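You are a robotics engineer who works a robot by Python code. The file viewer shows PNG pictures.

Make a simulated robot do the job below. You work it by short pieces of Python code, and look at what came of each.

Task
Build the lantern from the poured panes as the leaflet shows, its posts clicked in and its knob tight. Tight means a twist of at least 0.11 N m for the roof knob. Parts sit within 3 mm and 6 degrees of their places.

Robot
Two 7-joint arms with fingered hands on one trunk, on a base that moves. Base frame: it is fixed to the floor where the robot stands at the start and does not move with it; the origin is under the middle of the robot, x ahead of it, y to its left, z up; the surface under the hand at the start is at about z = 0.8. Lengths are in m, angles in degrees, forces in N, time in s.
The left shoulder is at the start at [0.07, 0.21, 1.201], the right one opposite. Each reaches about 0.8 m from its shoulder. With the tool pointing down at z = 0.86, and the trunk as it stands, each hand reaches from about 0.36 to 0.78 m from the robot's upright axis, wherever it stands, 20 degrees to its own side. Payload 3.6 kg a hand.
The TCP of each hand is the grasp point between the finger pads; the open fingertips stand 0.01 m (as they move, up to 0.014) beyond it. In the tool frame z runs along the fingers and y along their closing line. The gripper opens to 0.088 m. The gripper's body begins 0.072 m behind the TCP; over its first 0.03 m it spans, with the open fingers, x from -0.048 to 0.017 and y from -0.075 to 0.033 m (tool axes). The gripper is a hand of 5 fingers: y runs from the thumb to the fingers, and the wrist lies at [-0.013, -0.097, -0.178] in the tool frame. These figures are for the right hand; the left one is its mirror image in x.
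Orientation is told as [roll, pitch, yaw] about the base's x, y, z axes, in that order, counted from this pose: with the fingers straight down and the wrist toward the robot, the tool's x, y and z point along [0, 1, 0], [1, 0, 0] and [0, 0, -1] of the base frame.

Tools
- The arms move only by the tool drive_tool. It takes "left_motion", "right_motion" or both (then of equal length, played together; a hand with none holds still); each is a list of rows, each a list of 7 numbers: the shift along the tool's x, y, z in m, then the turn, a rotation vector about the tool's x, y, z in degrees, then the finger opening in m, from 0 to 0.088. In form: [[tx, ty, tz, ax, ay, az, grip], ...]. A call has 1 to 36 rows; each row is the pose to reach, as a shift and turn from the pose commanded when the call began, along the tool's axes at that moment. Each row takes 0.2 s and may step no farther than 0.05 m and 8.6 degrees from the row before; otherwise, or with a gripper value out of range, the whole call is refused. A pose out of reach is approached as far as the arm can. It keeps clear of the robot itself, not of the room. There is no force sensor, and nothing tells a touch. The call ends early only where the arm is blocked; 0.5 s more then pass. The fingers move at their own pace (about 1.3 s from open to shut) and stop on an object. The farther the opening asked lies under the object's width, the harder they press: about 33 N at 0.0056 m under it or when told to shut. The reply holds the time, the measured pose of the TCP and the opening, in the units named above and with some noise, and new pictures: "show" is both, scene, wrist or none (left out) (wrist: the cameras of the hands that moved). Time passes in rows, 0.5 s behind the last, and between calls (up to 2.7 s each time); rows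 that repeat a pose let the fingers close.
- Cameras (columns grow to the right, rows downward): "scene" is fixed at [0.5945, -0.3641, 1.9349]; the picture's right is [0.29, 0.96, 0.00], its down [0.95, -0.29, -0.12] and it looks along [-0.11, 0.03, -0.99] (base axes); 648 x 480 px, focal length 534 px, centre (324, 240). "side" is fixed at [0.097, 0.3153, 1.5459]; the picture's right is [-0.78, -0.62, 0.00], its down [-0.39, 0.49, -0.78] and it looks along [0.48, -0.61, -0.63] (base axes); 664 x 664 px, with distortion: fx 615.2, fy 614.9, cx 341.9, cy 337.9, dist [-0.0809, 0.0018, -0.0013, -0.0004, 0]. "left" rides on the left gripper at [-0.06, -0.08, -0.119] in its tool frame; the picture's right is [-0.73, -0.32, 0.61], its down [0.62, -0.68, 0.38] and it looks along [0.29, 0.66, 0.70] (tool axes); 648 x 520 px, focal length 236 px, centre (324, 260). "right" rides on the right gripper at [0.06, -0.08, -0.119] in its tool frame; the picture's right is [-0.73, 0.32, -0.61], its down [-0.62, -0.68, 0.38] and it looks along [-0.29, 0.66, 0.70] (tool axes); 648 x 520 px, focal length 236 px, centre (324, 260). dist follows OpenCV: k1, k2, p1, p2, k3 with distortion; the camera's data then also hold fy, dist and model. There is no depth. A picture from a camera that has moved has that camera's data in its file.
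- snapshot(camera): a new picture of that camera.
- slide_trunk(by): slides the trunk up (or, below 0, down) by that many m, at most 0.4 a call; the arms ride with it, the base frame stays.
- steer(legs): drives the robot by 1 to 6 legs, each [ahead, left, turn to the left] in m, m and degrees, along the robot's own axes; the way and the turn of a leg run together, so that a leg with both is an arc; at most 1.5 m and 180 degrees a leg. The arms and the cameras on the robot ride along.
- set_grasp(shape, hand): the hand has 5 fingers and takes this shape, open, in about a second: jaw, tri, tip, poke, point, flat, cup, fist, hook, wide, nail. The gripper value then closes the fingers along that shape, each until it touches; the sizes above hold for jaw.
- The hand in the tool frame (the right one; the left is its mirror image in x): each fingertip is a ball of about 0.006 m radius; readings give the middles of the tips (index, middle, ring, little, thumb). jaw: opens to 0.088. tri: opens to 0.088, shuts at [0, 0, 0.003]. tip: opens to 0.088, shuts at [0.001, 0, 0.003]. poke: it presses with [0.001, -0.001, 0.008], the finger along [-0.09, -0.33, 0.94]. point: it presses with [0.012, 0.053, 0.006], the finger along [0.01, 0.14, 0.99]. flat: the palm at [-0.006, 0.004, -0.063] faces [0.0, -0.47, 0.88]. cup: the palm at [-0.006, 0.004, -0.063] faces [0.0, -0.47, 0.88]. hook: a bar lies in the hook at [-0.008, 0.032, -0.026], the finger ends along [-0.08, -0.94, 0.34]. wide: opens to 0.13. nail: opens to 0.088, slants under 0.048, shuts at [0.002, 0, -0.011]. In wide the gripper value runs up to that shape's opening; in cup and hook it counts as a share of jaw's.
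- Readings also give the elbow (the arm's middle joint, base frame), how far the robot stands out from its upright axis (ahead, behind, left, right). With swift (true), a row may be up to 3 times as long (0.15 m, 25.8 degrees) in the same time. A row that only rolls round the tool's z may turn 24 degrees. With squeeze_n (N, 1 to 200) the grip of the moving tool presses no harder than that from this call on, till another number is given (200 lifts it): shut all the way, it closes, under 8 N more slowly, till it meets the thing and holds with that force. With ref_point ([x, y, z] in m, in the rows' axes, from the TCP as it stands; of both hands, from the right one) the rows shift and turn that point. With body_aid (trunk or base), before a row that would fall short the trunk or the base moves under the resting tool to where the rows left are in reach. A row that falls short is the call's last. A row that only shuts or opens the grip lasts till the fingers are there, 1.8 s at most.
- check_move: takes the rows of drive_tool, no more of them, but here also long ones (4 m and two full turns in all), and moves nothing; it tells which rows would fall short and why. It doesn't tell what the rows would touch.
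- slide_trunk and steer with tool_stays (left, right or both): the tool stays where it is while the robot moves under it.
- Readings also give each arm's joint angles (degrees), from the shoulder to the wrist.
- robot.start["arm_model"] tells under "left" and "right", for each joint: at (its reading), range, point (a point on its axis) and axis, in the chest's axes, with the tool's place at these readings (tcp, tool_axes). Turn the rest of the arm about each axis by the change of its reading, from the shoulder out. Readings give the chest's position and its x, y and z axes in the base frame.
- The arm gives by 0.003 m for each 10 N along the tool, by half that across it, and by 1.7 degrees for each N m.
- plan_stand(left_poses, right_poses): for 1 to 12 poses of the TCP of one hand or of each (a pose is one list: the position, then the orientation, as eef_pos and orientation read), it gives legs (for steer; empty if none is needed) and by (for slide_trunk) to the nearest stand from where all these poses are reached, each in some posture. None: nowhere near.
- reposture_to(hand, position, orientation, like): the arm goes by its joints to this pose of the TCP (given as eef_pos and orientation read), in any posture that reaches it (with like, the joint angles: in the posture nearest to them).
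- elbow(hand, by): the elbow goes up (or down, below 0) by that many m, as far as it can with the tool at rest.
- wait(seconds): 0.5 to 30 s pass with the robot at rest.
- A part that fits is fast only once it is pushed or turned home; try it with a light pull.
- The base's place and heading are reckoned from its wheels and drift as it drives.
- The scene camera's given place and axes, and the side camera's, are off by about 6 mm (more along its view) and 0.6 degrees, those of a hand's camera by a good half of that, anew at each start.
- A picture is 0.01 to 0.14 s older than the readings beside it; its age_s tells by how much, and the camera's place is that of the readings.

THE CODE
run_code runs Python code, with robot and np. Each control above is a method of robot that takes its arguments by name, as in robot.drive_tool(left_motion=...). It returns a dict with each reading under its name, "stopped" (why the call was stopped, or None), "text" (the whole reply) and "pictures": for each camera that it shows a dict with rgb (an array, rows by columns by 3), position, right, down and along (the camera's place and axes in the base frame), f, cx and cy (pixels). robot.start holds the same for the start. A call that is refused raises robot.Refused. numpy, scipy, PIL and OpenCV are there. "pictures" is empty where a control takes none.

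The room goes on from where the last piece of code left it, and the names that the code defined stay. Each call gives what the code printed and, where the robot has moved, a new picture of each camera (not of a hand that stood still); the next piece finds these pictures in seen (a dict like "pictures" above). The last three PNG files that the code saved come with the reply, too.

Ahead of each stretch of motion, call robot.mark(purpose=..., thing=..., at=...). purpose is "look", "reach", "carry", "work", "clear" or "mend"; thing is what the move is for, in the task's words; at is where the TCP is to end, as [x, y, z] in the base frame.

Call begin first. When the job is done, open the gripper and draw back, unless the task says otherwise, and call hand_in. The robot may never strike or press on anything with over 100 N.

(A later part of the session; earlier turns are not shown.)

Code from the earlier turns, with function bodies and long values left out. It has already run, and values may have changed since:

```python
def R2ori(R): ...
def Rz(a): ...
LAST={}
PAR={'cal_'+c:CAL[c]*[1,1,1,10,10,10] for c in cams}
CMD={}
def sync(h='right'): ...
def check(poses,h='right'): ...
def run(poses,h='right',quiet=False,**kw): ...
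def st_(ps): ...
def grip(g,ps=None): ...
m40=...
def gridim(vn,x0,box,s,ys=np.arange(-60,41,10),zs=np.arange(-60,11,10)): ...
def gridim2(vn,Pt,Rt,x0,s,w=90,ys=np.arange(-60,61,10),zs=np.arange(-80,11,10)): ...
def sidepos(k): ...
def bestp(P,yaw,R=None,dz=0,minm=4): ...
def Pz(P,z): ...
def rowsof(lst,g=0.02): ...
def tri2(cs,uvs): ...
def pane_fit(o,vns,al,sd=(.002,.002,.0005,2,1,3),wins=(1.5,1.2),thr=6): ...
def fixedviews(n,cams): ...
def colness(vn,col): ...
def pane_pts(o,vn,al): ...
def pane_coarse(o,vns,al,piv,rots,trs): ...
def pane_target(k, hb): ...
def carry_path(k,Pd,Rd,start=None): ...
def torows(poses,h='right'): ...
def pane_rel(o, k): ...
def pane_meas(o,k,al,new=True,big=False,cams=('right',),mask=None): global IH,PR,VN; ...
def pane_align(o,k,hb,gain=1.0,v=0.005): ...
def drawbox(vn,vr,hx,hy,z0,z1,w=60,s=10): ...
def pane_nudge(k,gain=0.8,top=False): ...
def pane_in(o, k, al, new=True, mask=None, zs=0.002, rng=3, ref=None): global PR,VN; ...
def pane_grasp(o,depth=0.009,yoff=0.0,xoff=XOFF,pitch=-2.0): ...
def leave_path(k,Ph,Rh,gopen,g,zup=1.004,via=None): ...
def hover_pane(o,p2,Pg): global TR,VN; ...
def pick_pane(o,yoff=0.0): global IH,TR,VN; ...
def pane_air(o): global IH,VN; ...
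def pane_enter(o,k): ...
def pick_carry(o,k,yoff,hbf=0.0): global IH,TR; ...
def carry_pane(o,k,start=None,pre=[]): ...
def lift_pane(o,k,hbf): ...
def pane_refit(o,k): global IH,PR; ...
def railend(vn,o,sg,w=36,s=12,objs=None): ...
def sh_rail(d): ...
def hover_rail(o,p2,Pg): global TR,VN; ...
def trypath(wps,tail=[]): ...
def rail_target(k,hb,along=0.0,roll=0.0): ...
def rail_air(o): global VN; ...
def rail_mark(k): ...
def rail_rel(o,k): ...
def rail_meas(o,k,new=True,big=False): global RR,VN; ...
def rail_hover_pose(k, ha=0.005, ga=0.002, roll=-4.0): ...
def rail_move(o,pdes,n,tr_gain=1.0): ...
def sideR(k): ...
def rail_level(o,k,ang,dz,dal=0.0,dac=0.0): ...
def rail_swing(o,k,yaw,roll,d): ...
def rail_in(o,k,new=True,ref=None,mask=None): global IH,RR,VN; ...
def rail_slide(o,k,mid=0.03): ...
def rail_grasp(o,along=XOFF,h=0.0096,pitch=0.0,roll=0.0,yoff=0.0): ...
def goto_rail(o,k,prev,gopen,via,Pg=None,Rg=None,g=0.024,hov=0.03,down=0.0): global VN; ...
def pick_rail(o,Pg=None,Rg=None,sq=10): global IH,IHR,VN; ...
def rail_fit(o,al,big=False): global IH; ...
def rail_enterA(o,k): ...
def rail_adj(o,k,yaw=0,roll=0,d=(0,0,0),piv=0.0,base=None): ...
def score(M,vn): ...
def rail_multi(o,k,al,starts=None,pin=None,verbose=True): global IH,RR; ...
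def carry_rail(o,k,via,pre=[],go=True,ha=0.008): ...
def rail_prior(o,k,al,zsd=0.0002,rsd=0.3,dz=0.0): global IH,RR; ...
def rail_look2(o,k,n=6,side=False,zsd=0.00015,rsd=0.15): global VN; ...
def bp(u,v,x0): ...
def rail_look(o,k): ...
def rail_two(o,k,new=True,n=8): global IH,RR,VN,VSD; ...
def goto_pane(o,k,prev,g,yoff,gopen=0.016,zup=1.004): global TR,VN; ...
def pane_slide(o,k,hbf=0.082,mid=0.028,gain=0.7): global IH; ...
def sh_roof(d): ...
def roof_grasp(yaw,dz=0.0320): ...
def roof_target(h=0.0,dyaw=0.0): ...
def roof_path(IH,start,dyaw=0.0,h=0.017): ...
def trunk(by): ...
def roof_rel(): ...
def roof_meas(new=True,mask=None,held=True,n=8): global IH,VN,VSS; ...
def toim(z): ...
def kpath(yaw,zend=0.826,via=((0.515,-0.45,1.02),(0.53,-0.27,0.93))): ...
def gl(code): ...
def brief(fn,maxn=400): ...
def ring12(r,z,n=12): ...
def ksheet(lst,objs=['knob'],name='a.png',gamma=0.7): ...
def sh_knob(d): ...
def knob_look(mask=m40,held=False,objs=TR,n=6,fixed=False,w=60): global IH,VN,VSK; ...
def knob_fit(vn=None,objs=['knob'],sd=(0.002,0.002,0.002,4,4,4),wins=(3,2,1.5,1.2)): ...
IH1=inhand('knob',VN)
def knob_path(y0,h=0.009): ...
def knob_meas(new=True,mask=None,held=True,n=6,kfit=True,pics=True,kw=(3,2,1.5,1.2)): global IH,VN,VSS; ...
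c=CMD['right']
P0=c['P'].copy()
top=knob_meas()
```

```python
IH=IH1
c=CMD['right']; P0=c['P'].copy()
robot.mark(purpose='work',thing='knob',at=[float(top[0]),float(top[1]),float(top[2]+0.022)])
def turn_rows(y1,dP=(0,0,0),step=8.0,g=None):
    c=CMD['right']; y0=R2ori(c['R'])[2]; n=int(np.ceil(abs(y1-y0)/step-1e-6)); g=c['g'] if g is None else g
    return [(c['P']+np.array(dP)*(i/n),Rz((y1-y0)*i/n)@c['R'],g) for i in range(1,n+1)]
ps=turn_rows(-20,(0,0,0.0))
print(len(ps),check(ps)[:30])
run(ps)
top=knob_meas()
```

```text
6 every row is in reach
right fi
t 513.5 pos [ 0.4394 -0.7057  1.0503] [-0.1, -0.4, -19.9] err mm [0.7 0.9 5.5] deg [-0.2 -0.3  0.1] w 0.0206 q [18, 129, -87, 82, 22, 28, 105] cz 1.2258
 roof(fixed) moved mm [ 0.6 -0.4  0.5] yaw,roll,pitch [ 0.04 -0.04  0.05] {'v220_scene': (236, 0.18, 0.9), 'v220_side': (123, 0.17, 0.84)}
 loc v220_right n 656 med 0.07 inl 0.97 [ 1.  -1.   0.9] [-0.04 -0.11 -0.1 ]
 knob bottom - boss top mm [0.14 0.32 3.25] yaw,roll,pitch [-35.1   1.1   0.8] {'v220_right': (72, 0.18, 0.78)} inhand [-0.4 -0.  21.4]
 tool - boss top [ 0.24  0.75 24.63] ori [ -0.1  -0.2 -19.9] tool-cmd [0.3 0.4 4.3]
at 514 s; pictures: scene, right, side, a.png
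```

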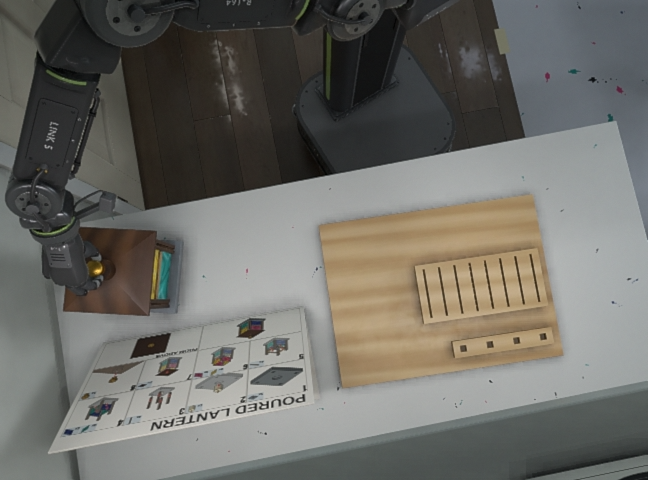

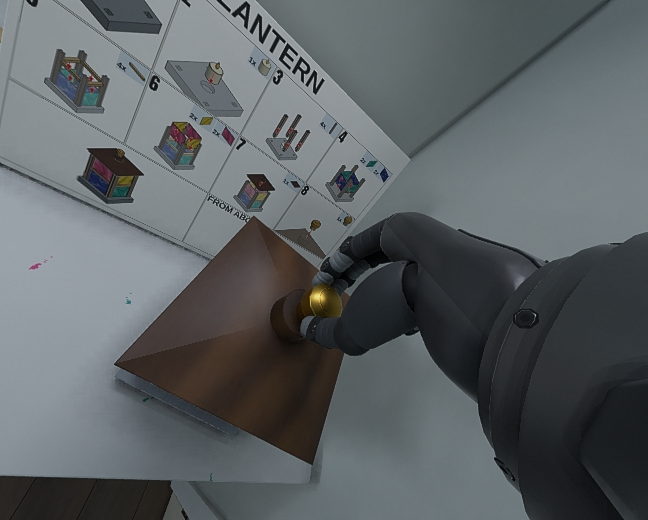

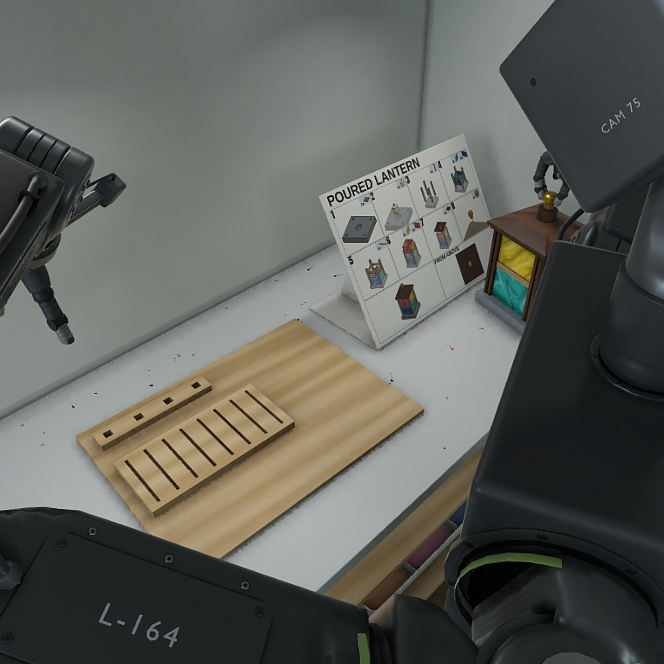

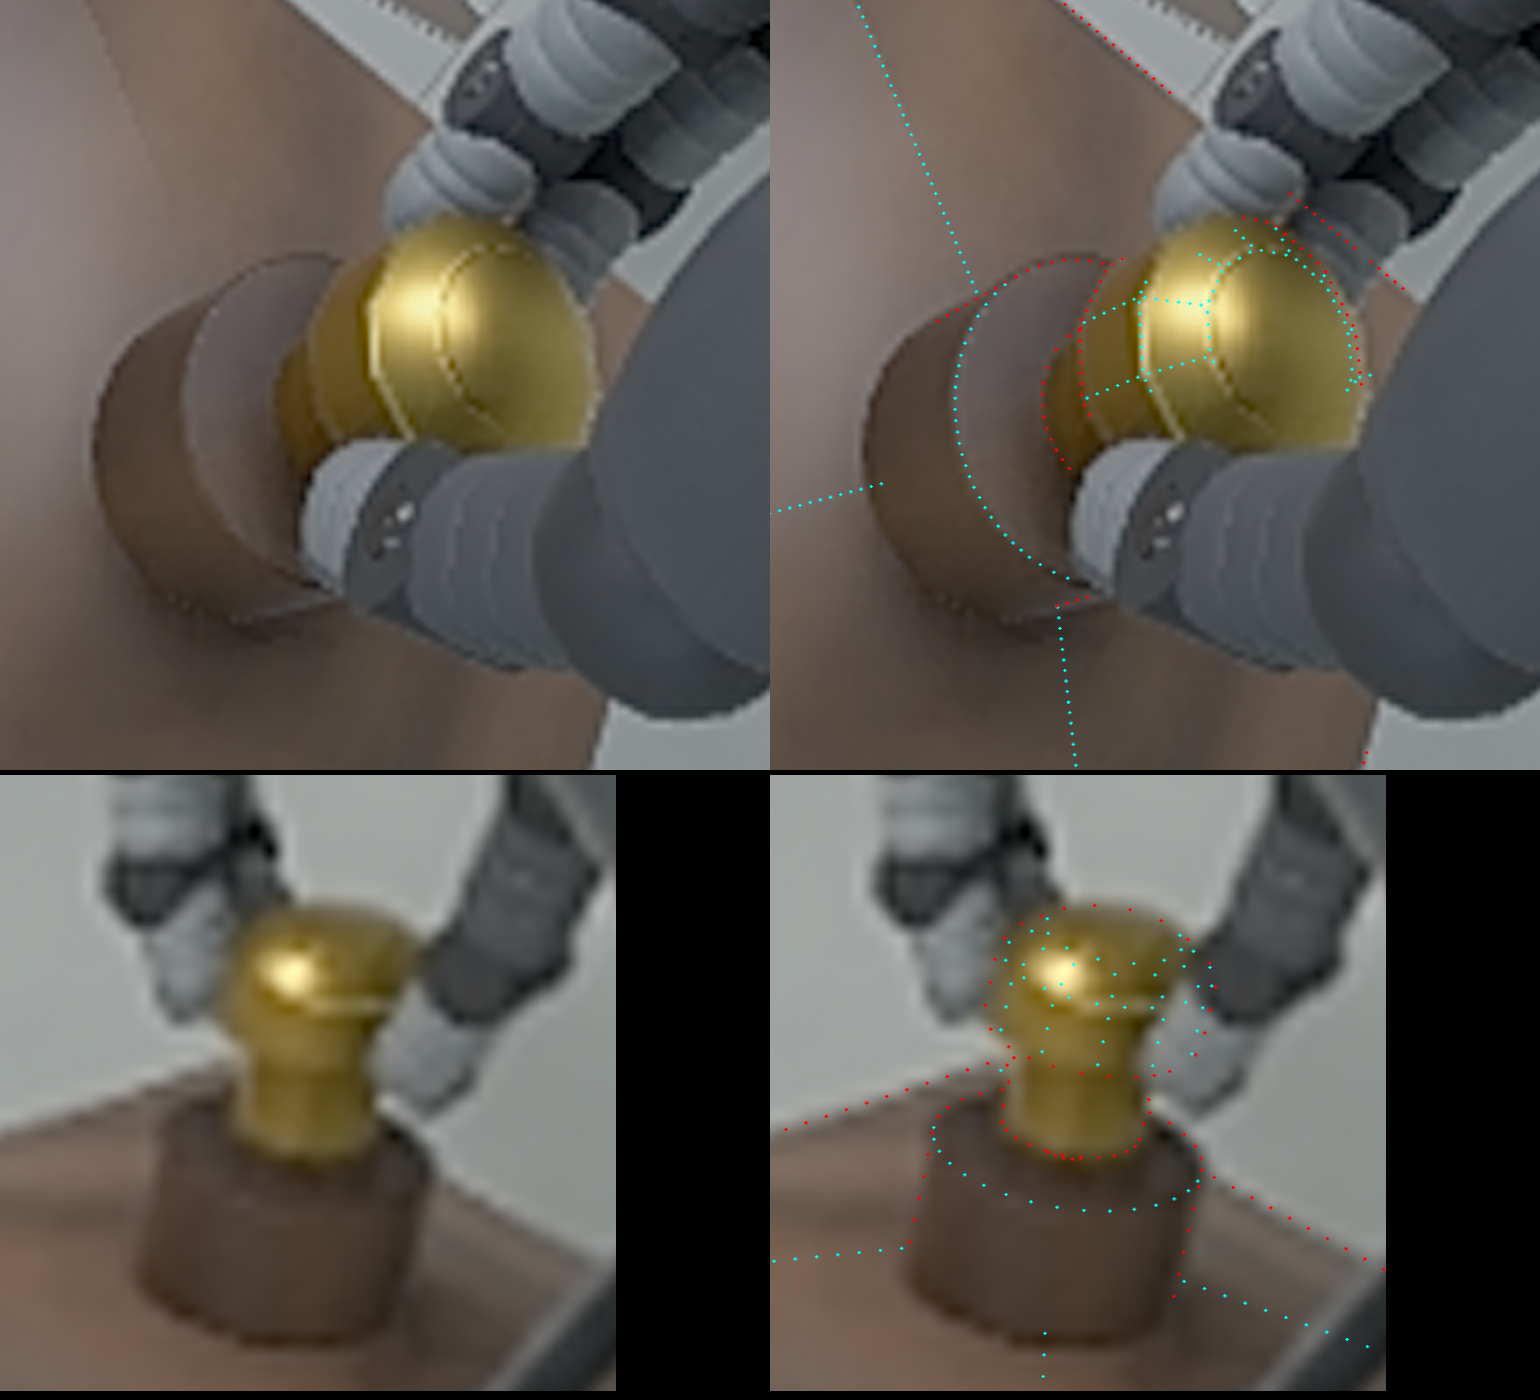

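```python
ps=turn_rows(-84,(-0.0002,-0.0002,0.0))
print(len(ps),check(ps)[:30])
run(ps)
top=knob_meas()
```

```text
8 every row is in reach
right fi
t 515.9 pos [ 0.4391 -0.7058  1.0502] [0.0, -0.2, -84.0] err mm [0.6 1.  5.4] deg [-0.2 -0.   0. ] w 0.0204 q [-38, 144, -75, 94, 56, 12, 159] cz 1.2252
 roof(fixed) moved mm [-0.2  0.2  1. ] yaw,roll,pitch [-0.21 -0.06  0.46] {'v221_scene': (222, 0.19, 0.84), 'v221_side': (51, 0.17, 0.82)}
 loc v221_right n 328 med 0.08 inl 0.95 [ 1.1  0.4 -1.3] [-0.12 -0.02 -0.14]
 knob bottom - boss top mm [-0.27  0.43  3.23] yaw,roll,pitch [-96.4   0.3   1.6] {'v221_right': (67, 0.22, 0.76)} inhand [-0.1  0.1 21.2]
 tool - boss top [-0.13  0.63 24.43] ori [ -0.1  -0.1 -84.1] tool-cmd [-0.4  1.   4.7]
at 516 s; pictures: scene, right, side, a.png
```

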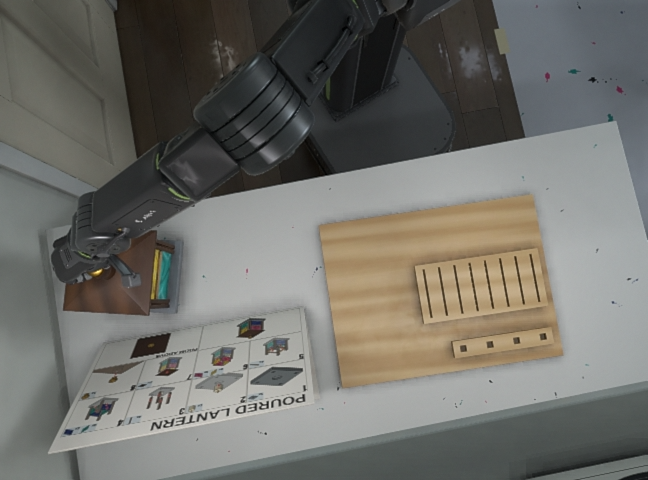

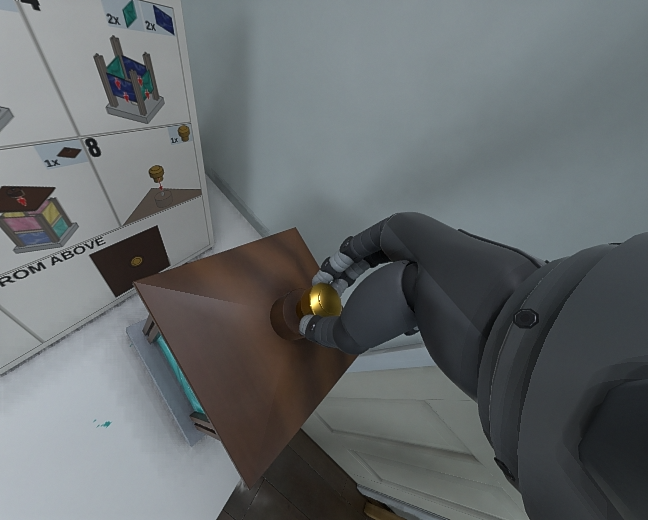

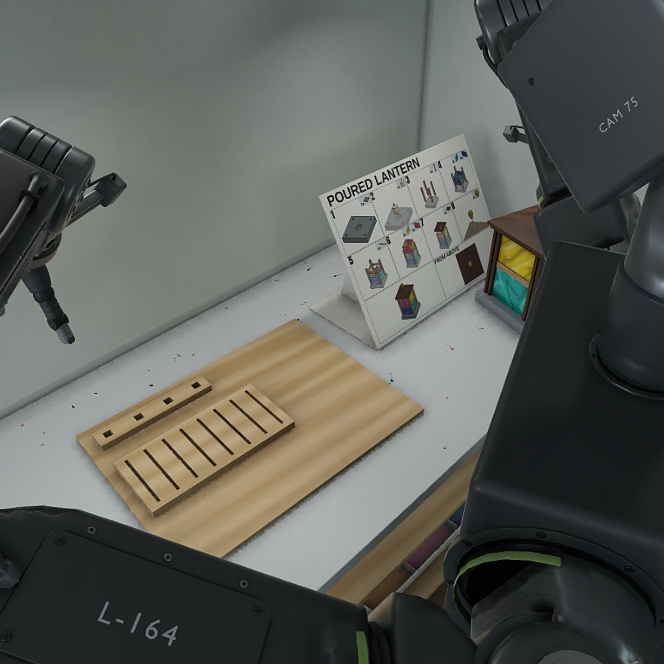

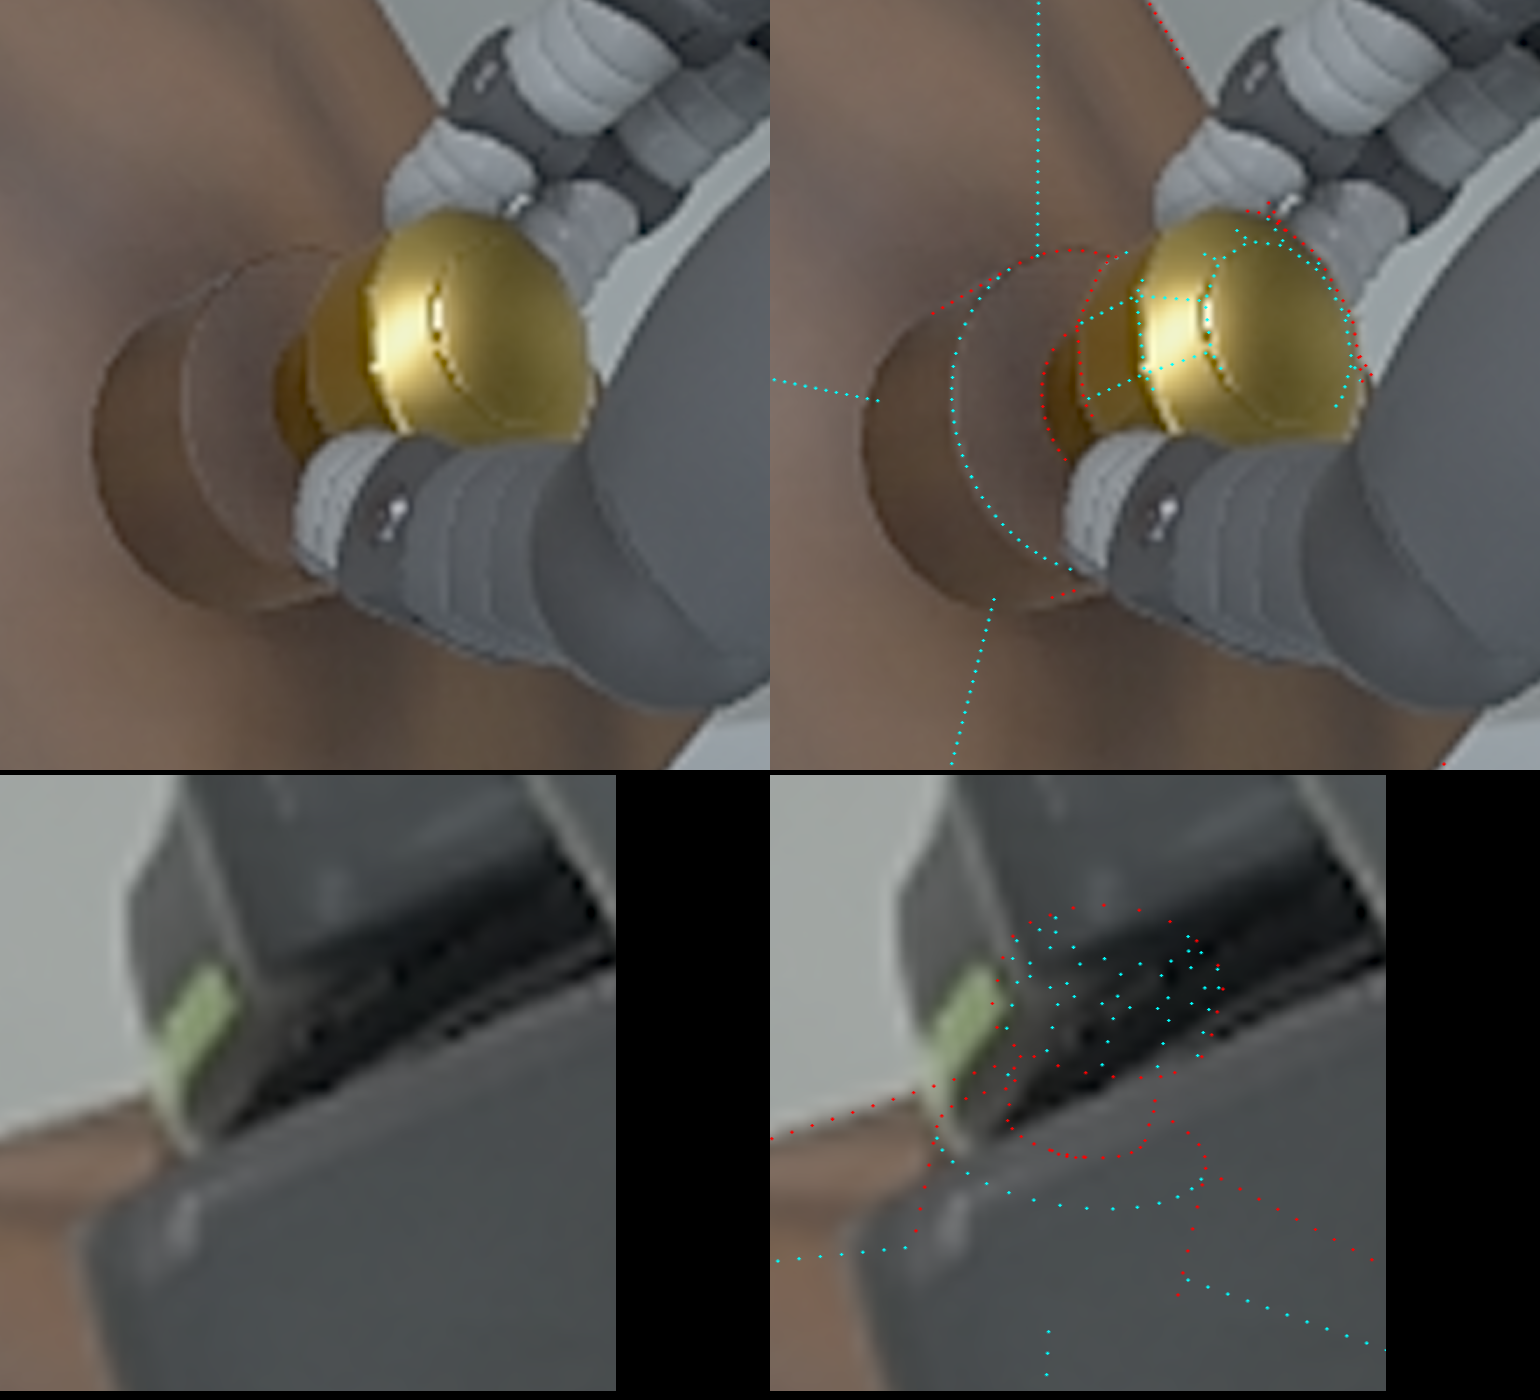

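```python
ps=turn_rows(-140,(0,0,0.0))
print(len(ps),check(ps)[:200])
run(ps)
top=knob_meas()
```

```text
7 right hand would fall short: row 2, 3, 4, 5, 6, 7 (row 2: joint 2, 7 at its end (1 is at the shoulder); short by 0.001 m and 6.0 degrees; another posture of the arm reaches the last pose; with body_ai
t 516.8 pos [ 0.4376 -0.7063  1.0497] [0.2, -0.4, -93.9] err mm [-0.9  0.5  4.9] deg [-0.5  0.  46.1] w 0.0199 q [-52, 146, -77, 92, 60, 21, 173] cz 1.2257
 roof(fixed) moved mm [-0.3  0.3  1. ] yaw,roll,pitch [-0.26  0.05  0.41] {'v222_scene': (209, 0.19, 0.76), 'v222_side': (50, 0.24, 0.68)}
 loc v222_right n 356 med 0.09 inl 0.91 [ 0.2  0.5 -0.6] [-0.15  0.05 -0.06]
 knob bottom - boss top mm [-0.06  0.18  3.06] yaw,roll,pitch [-109.2    0.9    2.2] {'v222_right': (62, 0.22, 0.76)} inhand [ 0.2  0.  21.3]
 tool - boss top [-0.26  0.3  24.34] ori [  0.   -0.2 -93.9] tool-cmd [-0.7  0.7  4.5]
at 517 s; pictures: scene, right, side, a.png
```

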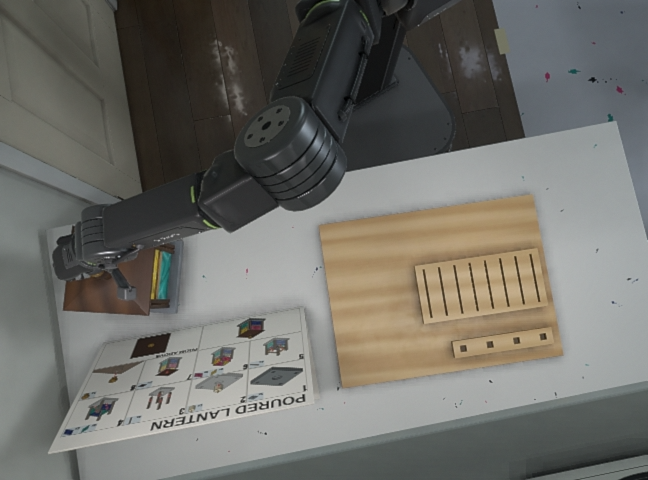

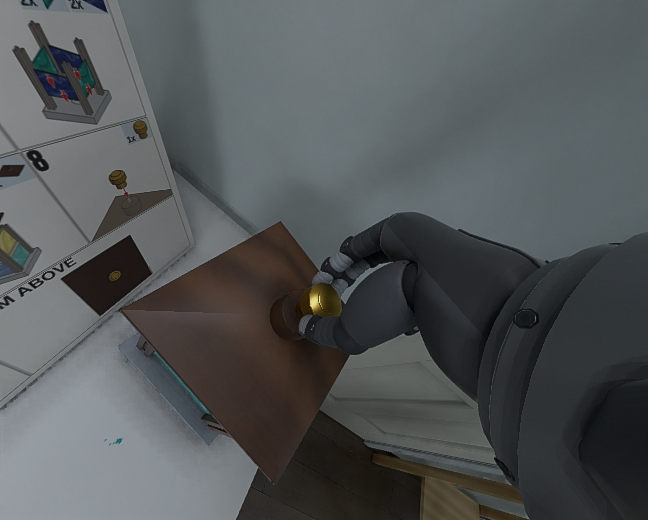

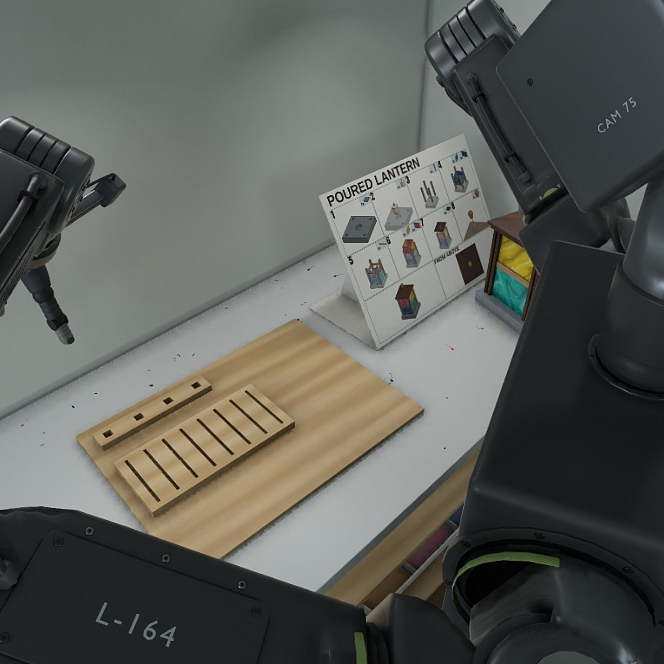

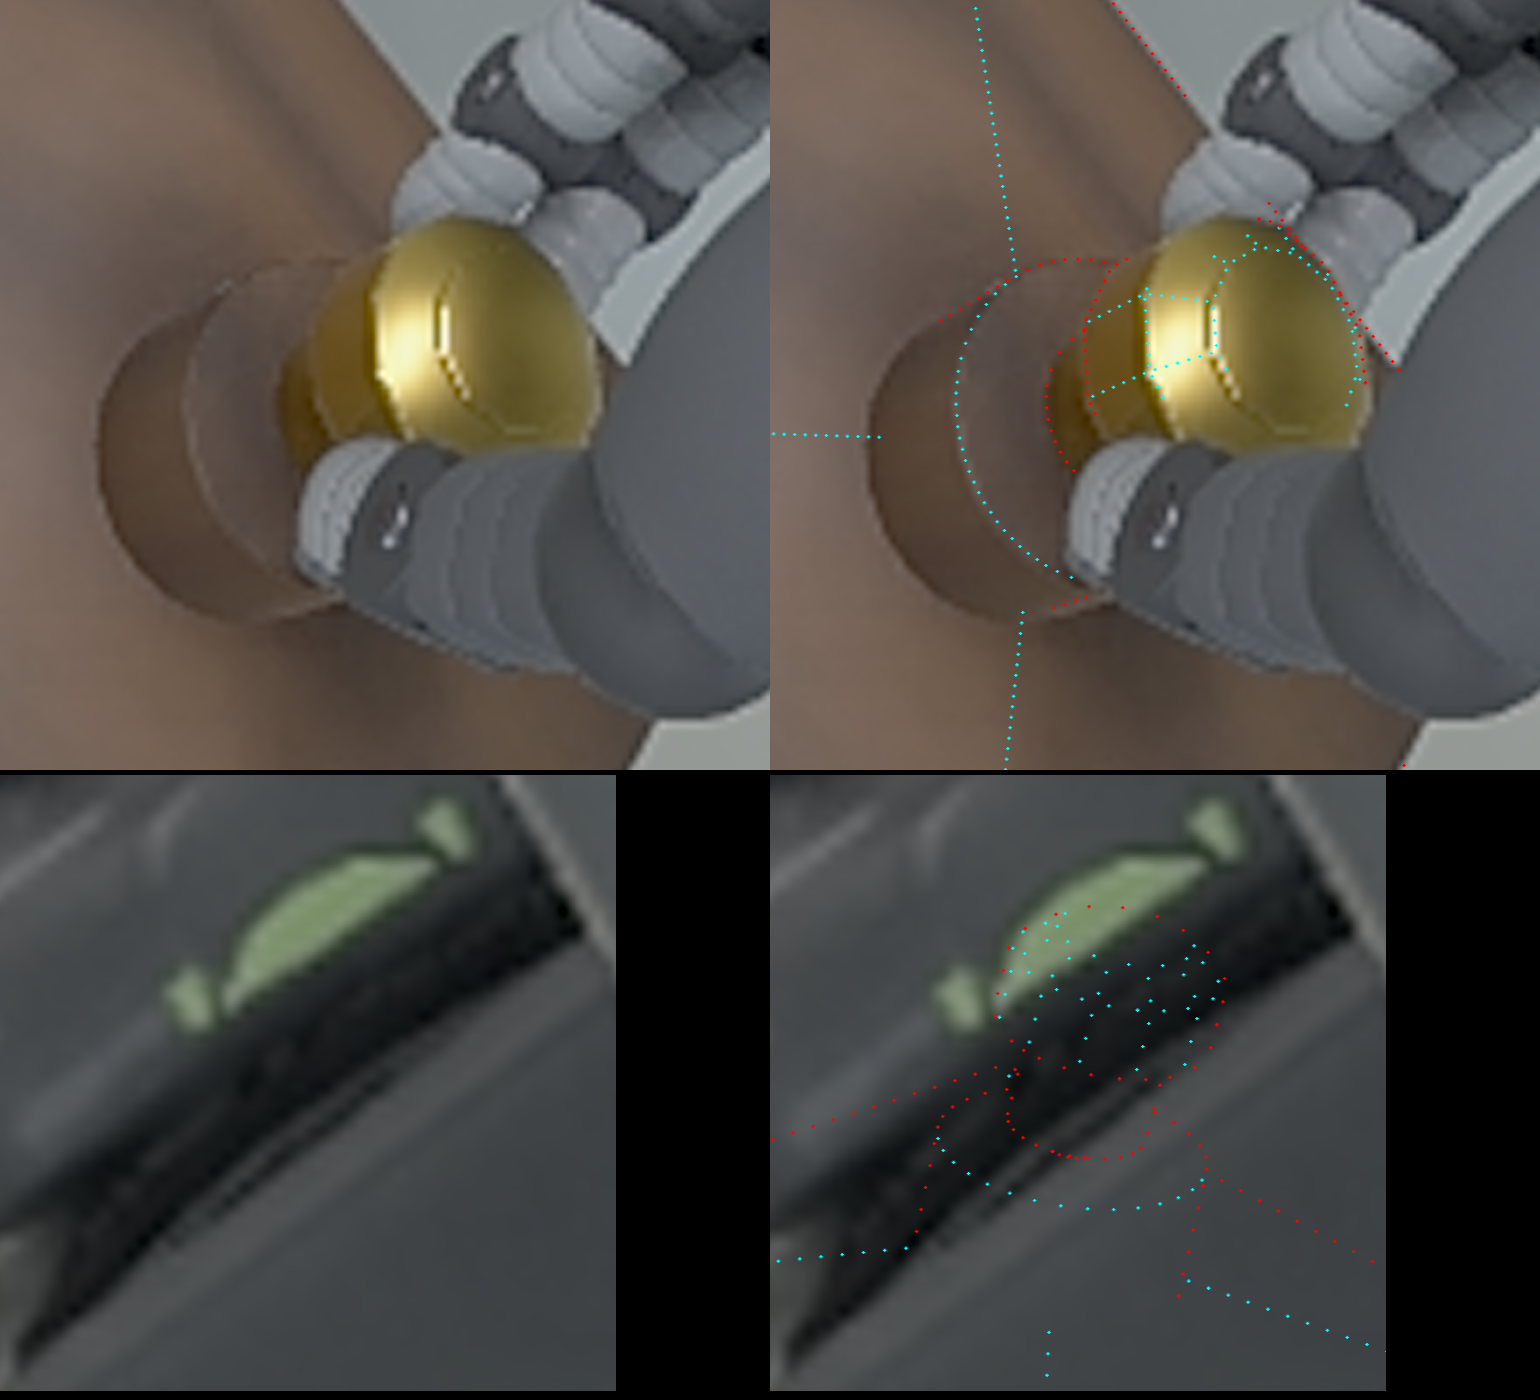

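```python
print(LAST['text'][:2500])
r_=robot.check_move(right_motion=[[0,0,0,0,0,0,0.0]])
print(r_['text'][:600])
print(LAST['right_fingertips'])
brief(sync)
```

```text
clock: 516.8
left_eef_pos: [0.6381, 0.1437, 1.1786]
left_orientation: [0.1, 0.2, 14.9]
left_width: 0.0875
left_shape: jaw
left_fingertips: [[-0.005, 0.0485, 0.0023], [0.0086, 0.0505, 0.0028], [0.0228, 0.0493, 0.0002], [0.0359, 0.0481, -0.0165], [-0.0002, -0.0496, 0.0009]]
left_joint angles: [109.5, 20.6, -92.5, 87.4, 73.8, -80.9, 68.4]
left_elbow: [0.3357, 0.3437, 1.3237]
right_eef_pos: [0.4376, -0.7063, 1.0497]
right_orientation: [0.2, -0.4, -93.9]
right_width: 0.0199
right_shape: tri
right_fingertips: [[0.0061, 0.0158, 0.0026], [-0.0068, 0.0158, 0.003], [-0.0209, -0.0043, -0.0553], [-0.0309, -0.0044, -0.0585], [0.0011, -0.0173, 0.0016]]
right_joint angles: [-52.0, 146.5, -76.8, 92.5, 59.8, 20.7, 173.1]
right_elbow: [0.4351, -0.3514, 1.3681]
right hand out of reach, approached as far as the arm can: row 2 (row 2: joint 2, 7 at its end (1 is at the shoulder); short by 0.001 m and 6.0 degrees)
right joints allow a turn about the tool's z of: [0.0, -130.0]
trunk travel left (down, up): [-0.762, 0.178]
robot x, y, heading: [0.0749, -0.0292, 15.1]
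stands out: [0.653, 0.267, 0.353, 0.793]
chest position: [0.0788, -0.0314, 1.2257]
chest axes: [[0.9661, 0.2581, -0.0029], [-0.2581, 0.9661, 0.0009], [0.003, -0.0001, 1.0]]
every row is in reach
right fingertips at the last pose, as now bent (base frame): [[0.443, -0.723, 1.044], [0.43, -0.722, 1.043], [0.417, -0.701, 1.101], [0.408, -0.7, 1.105], [0.44, -0.69, 1.044]]
[[0.0061, 0.0158, 0.0026], [-0.0068, 0.0158, 0.003], [-0.0209, -0.0043, -0.0553], [-0.0309, -0.0044, -0.0585], [0.0011, -0.0173, 0.0016]]

 dict np array LAST h _eef_pos [binary_op +] [binary_subscr] float [call 2] ori2R LAST h _orientation [binary_op +] [binary_subscr] [call 1] CMD get h [build_map 0] [call 2] get g 0.088 [call 2] ('P', 'R', 'g') [call_kw 3] CMD h [store_subscr] [return_const None]
at 517 s; pictures: scene, side
```

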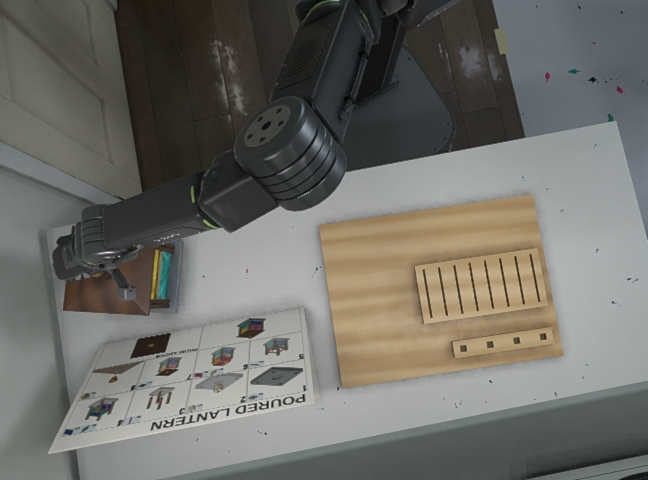

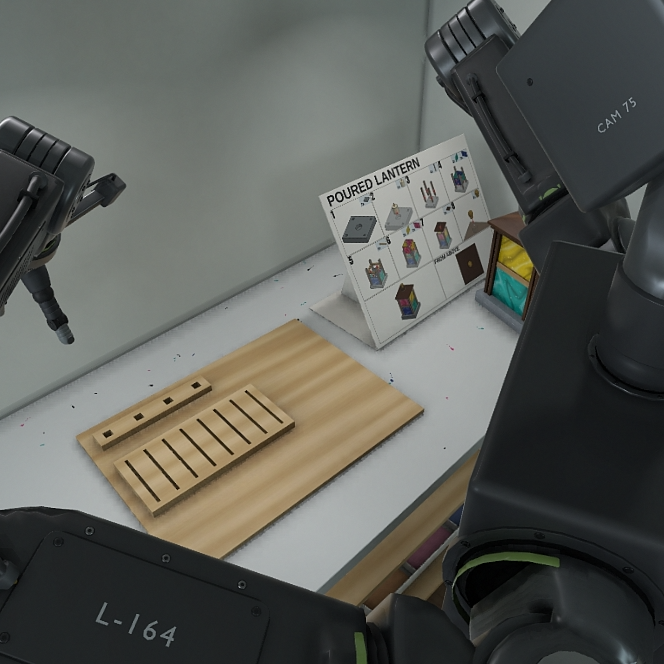

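```python
import re,ast
def _ft(row):
    t=robot.check_move(right_motion=[row])['text']
    return np.array(ast.literal_eval(re.search(r'\(base frame\): (\[\[.*?\]\])',t).group(1)))
def rawcmd():
    g=CMD['right']['g']; L=0.9
    cols=[]
    for i in range(3):
        e=np.zeros(3); e[i]=L
        cols.append((_ft(list(e)+[0,0,0,g]).mean(0)-_ft(list(-e)+[0,0,0,g]).mean(0))/(2*L))
    U,_,Vt=np.linalg.svd(np.array(cols).T); R=U@Vt
    # position: tips at +/-90 deg rolls and a flip cancel the tip offsets in x,y ; z from reading
    rs=np.random.RandomState(2); acc=[]
    tt=np.array(LAST['right_fingertips'])
    for k in range(6):
        d=rs.uniform(-0.004,0.004,3)
        T=_ft(list(d)+[0,0,0,g]); acc.append((T-(tt+d)@R.T).mean(0))
    return np.mean(acc,0),R
Pr,Rr_=rawcmd(); print(np.round(Pr,4),np.round(R2ori(Rr_),2)); print(np.round(CMD['right']['P'],4))
```

```text
[ 0.4381 -0.7068  1.0463] [  0.1   -0.09 -93.85]
[ 0.4385 -0.7068  1.0448]
at 517 s; pictures: scene, side
```

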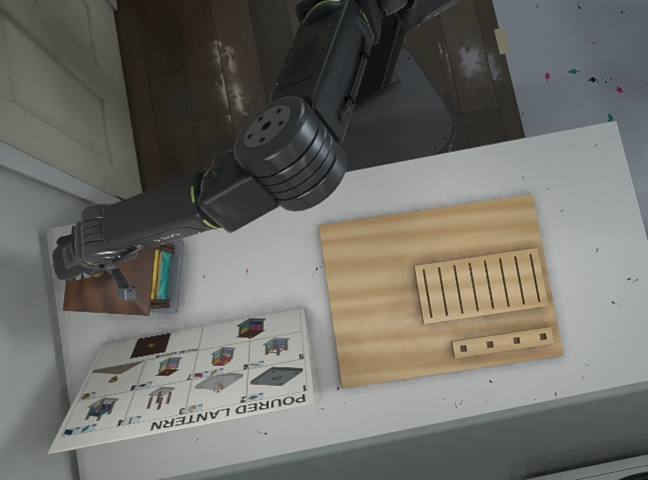

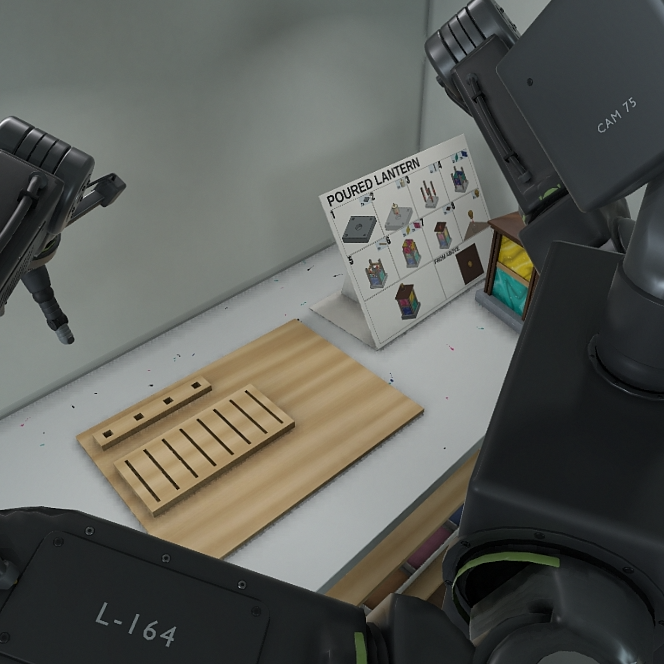

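```python
CMD['right']=dict(P=Pr.copy(),R=Rr_.copy(),g=0.0)
def roll_rows(angs,g,start=None):
    c=start or CMD['right']
    return [(c['P'].copy(),c['R']@Rz(-a),g) for a in angs]
def short(t): return t.split('\n')[0][:170]
for step in [8,12,15,20,24]:
    n=int(np.ceil(120/step)); back=roll_rows(np.linspace(0,120,n+1)[1:],0.044)
    print('step',step,'back:',short(check(back)))
    for st2 in [8,12,20]:
        m=min(36-n,int(190/st2)); fw=roll_rows(-st2*np.arange(1,m+1),0.0,start=st_(back))
        t=check(back+fw); mm=re.search(r'row (\d+)',t.split('\n')[0])
        print('    fwd',st2,'max tested',m*st2,'first short at',(int(mm.group(1))-n)*st2 if mm and 'short' in t.split('\n')[0] else None)
```

```text
step 8 back: every row is in reach
    fwd 8 max tested 168 first short at 128
    fwd 12 max tested 180 first short at 132
    fwd 20 max tested 180 first short at 140
step 12 back: every row is in reach
    fwd 8 max tested 184 first short at 128
    fwd 12 max tested 180 first short at 132
    fwd 20 max tested 180 first short at 140
step 15 back: every row is in reach
    fwd 8 max tested 184 first short at 128
    fwd 12 max tested 180 first short at 132
    fwd 20 max tested 180 first short at 140
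step 20 back: every row is in reach
    fwd 8 max tested 184 first short at 128
    fwd 12 max tested 180 first short at 132
    fwd 20 max tested 180 first short at 140
step 24 back: every row is in reach
    fwd 8 max tested 184 first short at 128
    fwd 12 max tested 180 first short at 132
    fwd 20 max tested 180 first short at 140
at 517 s; pictures: scene, side
```

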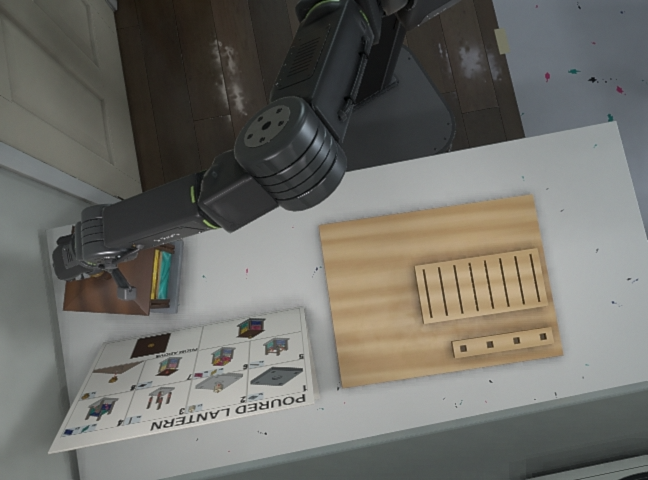

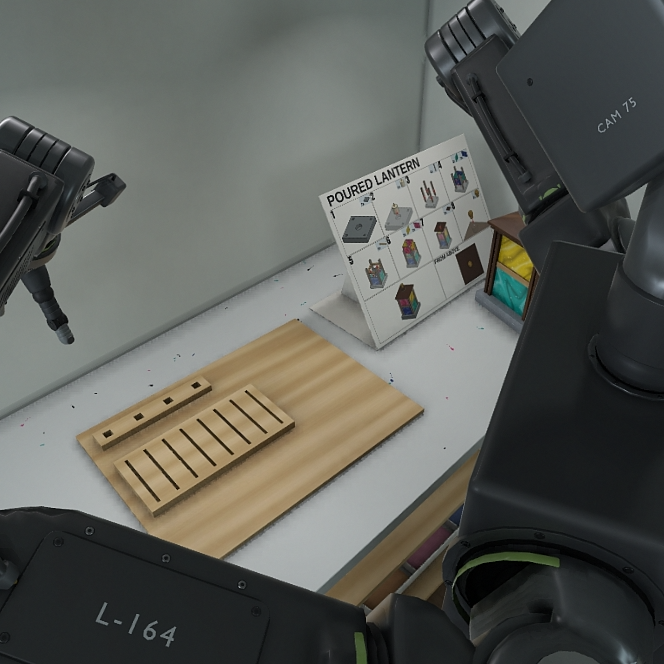

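```python
def ease_angs(total,step):
    # symmetric ramp: half-size first and last rows
    n=int(np.ceil(abs(total)/step))+1
    w=np.ones(n); w[0]=w[-1]=0.5
    return np.cumsum(w)/w.sum()*total
def go(ps,**kw):
    t=check(ps)
    if not t.startswith('every row'): raise RuntimeError(short(t))
    return run(ps,**kw)
def back_stroke(y1=29,gopen=0.044,step=13):
    p=grip(gopen)
    y0=R2ori(CMD['right']['R'])[2]
    p+=roll_rows(ease_angs(y1-y0,step),gopen)
    go(p)
robot.mark(purpose='work',thing='knob',at=[float(top[0]),float(top[1]),float(top[2]+0.024)])
back_stroke(28)
PAR['knob']=np.r_[top+[0,0,0.003],-109.2,0,0]
top=knob_meas(mask=m40,held=False)
```

```text
t 520.8 pos [ 0.4373 -0.7055  1.0474] [-0.2, 0.0, 27.9] err mm [-0.8  1.3  1.1] deg [-0.1  0.  -0.1] w 0.044 q [21, 113, -87, 49, 13, 72, 75] cz 1.226
 roof(fixed) moved mm [ 0.  -0.   0.6] yaw,roll,pitch [-0.19  0.08  0.09] {'v223_scene': (234, 0.16, 0.94), 'v223_side': (124, 0.16, 0.89)}
 loc v223_right n 324 med 0.08 inl 0.96 [-0.9 -0.8 -0.2] [ 0.07 -0.1   0.04]
 knob bottom - boss top mm [-0.14  0.17  3.39] yaw,roll,pitch [-110.1   -0.3    0.7] {'v223_right': (106, 0.17, 0.77)} inhand [ 0.6 -0.3 18.7]
 tool - boss top [ 0.39 -0.27 22.04] ori [-0.  -0.  27.9] tool-cmd [ 0.4 -0.   0.3]
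at 521 s; pictures: scene, right, side, a.png
```

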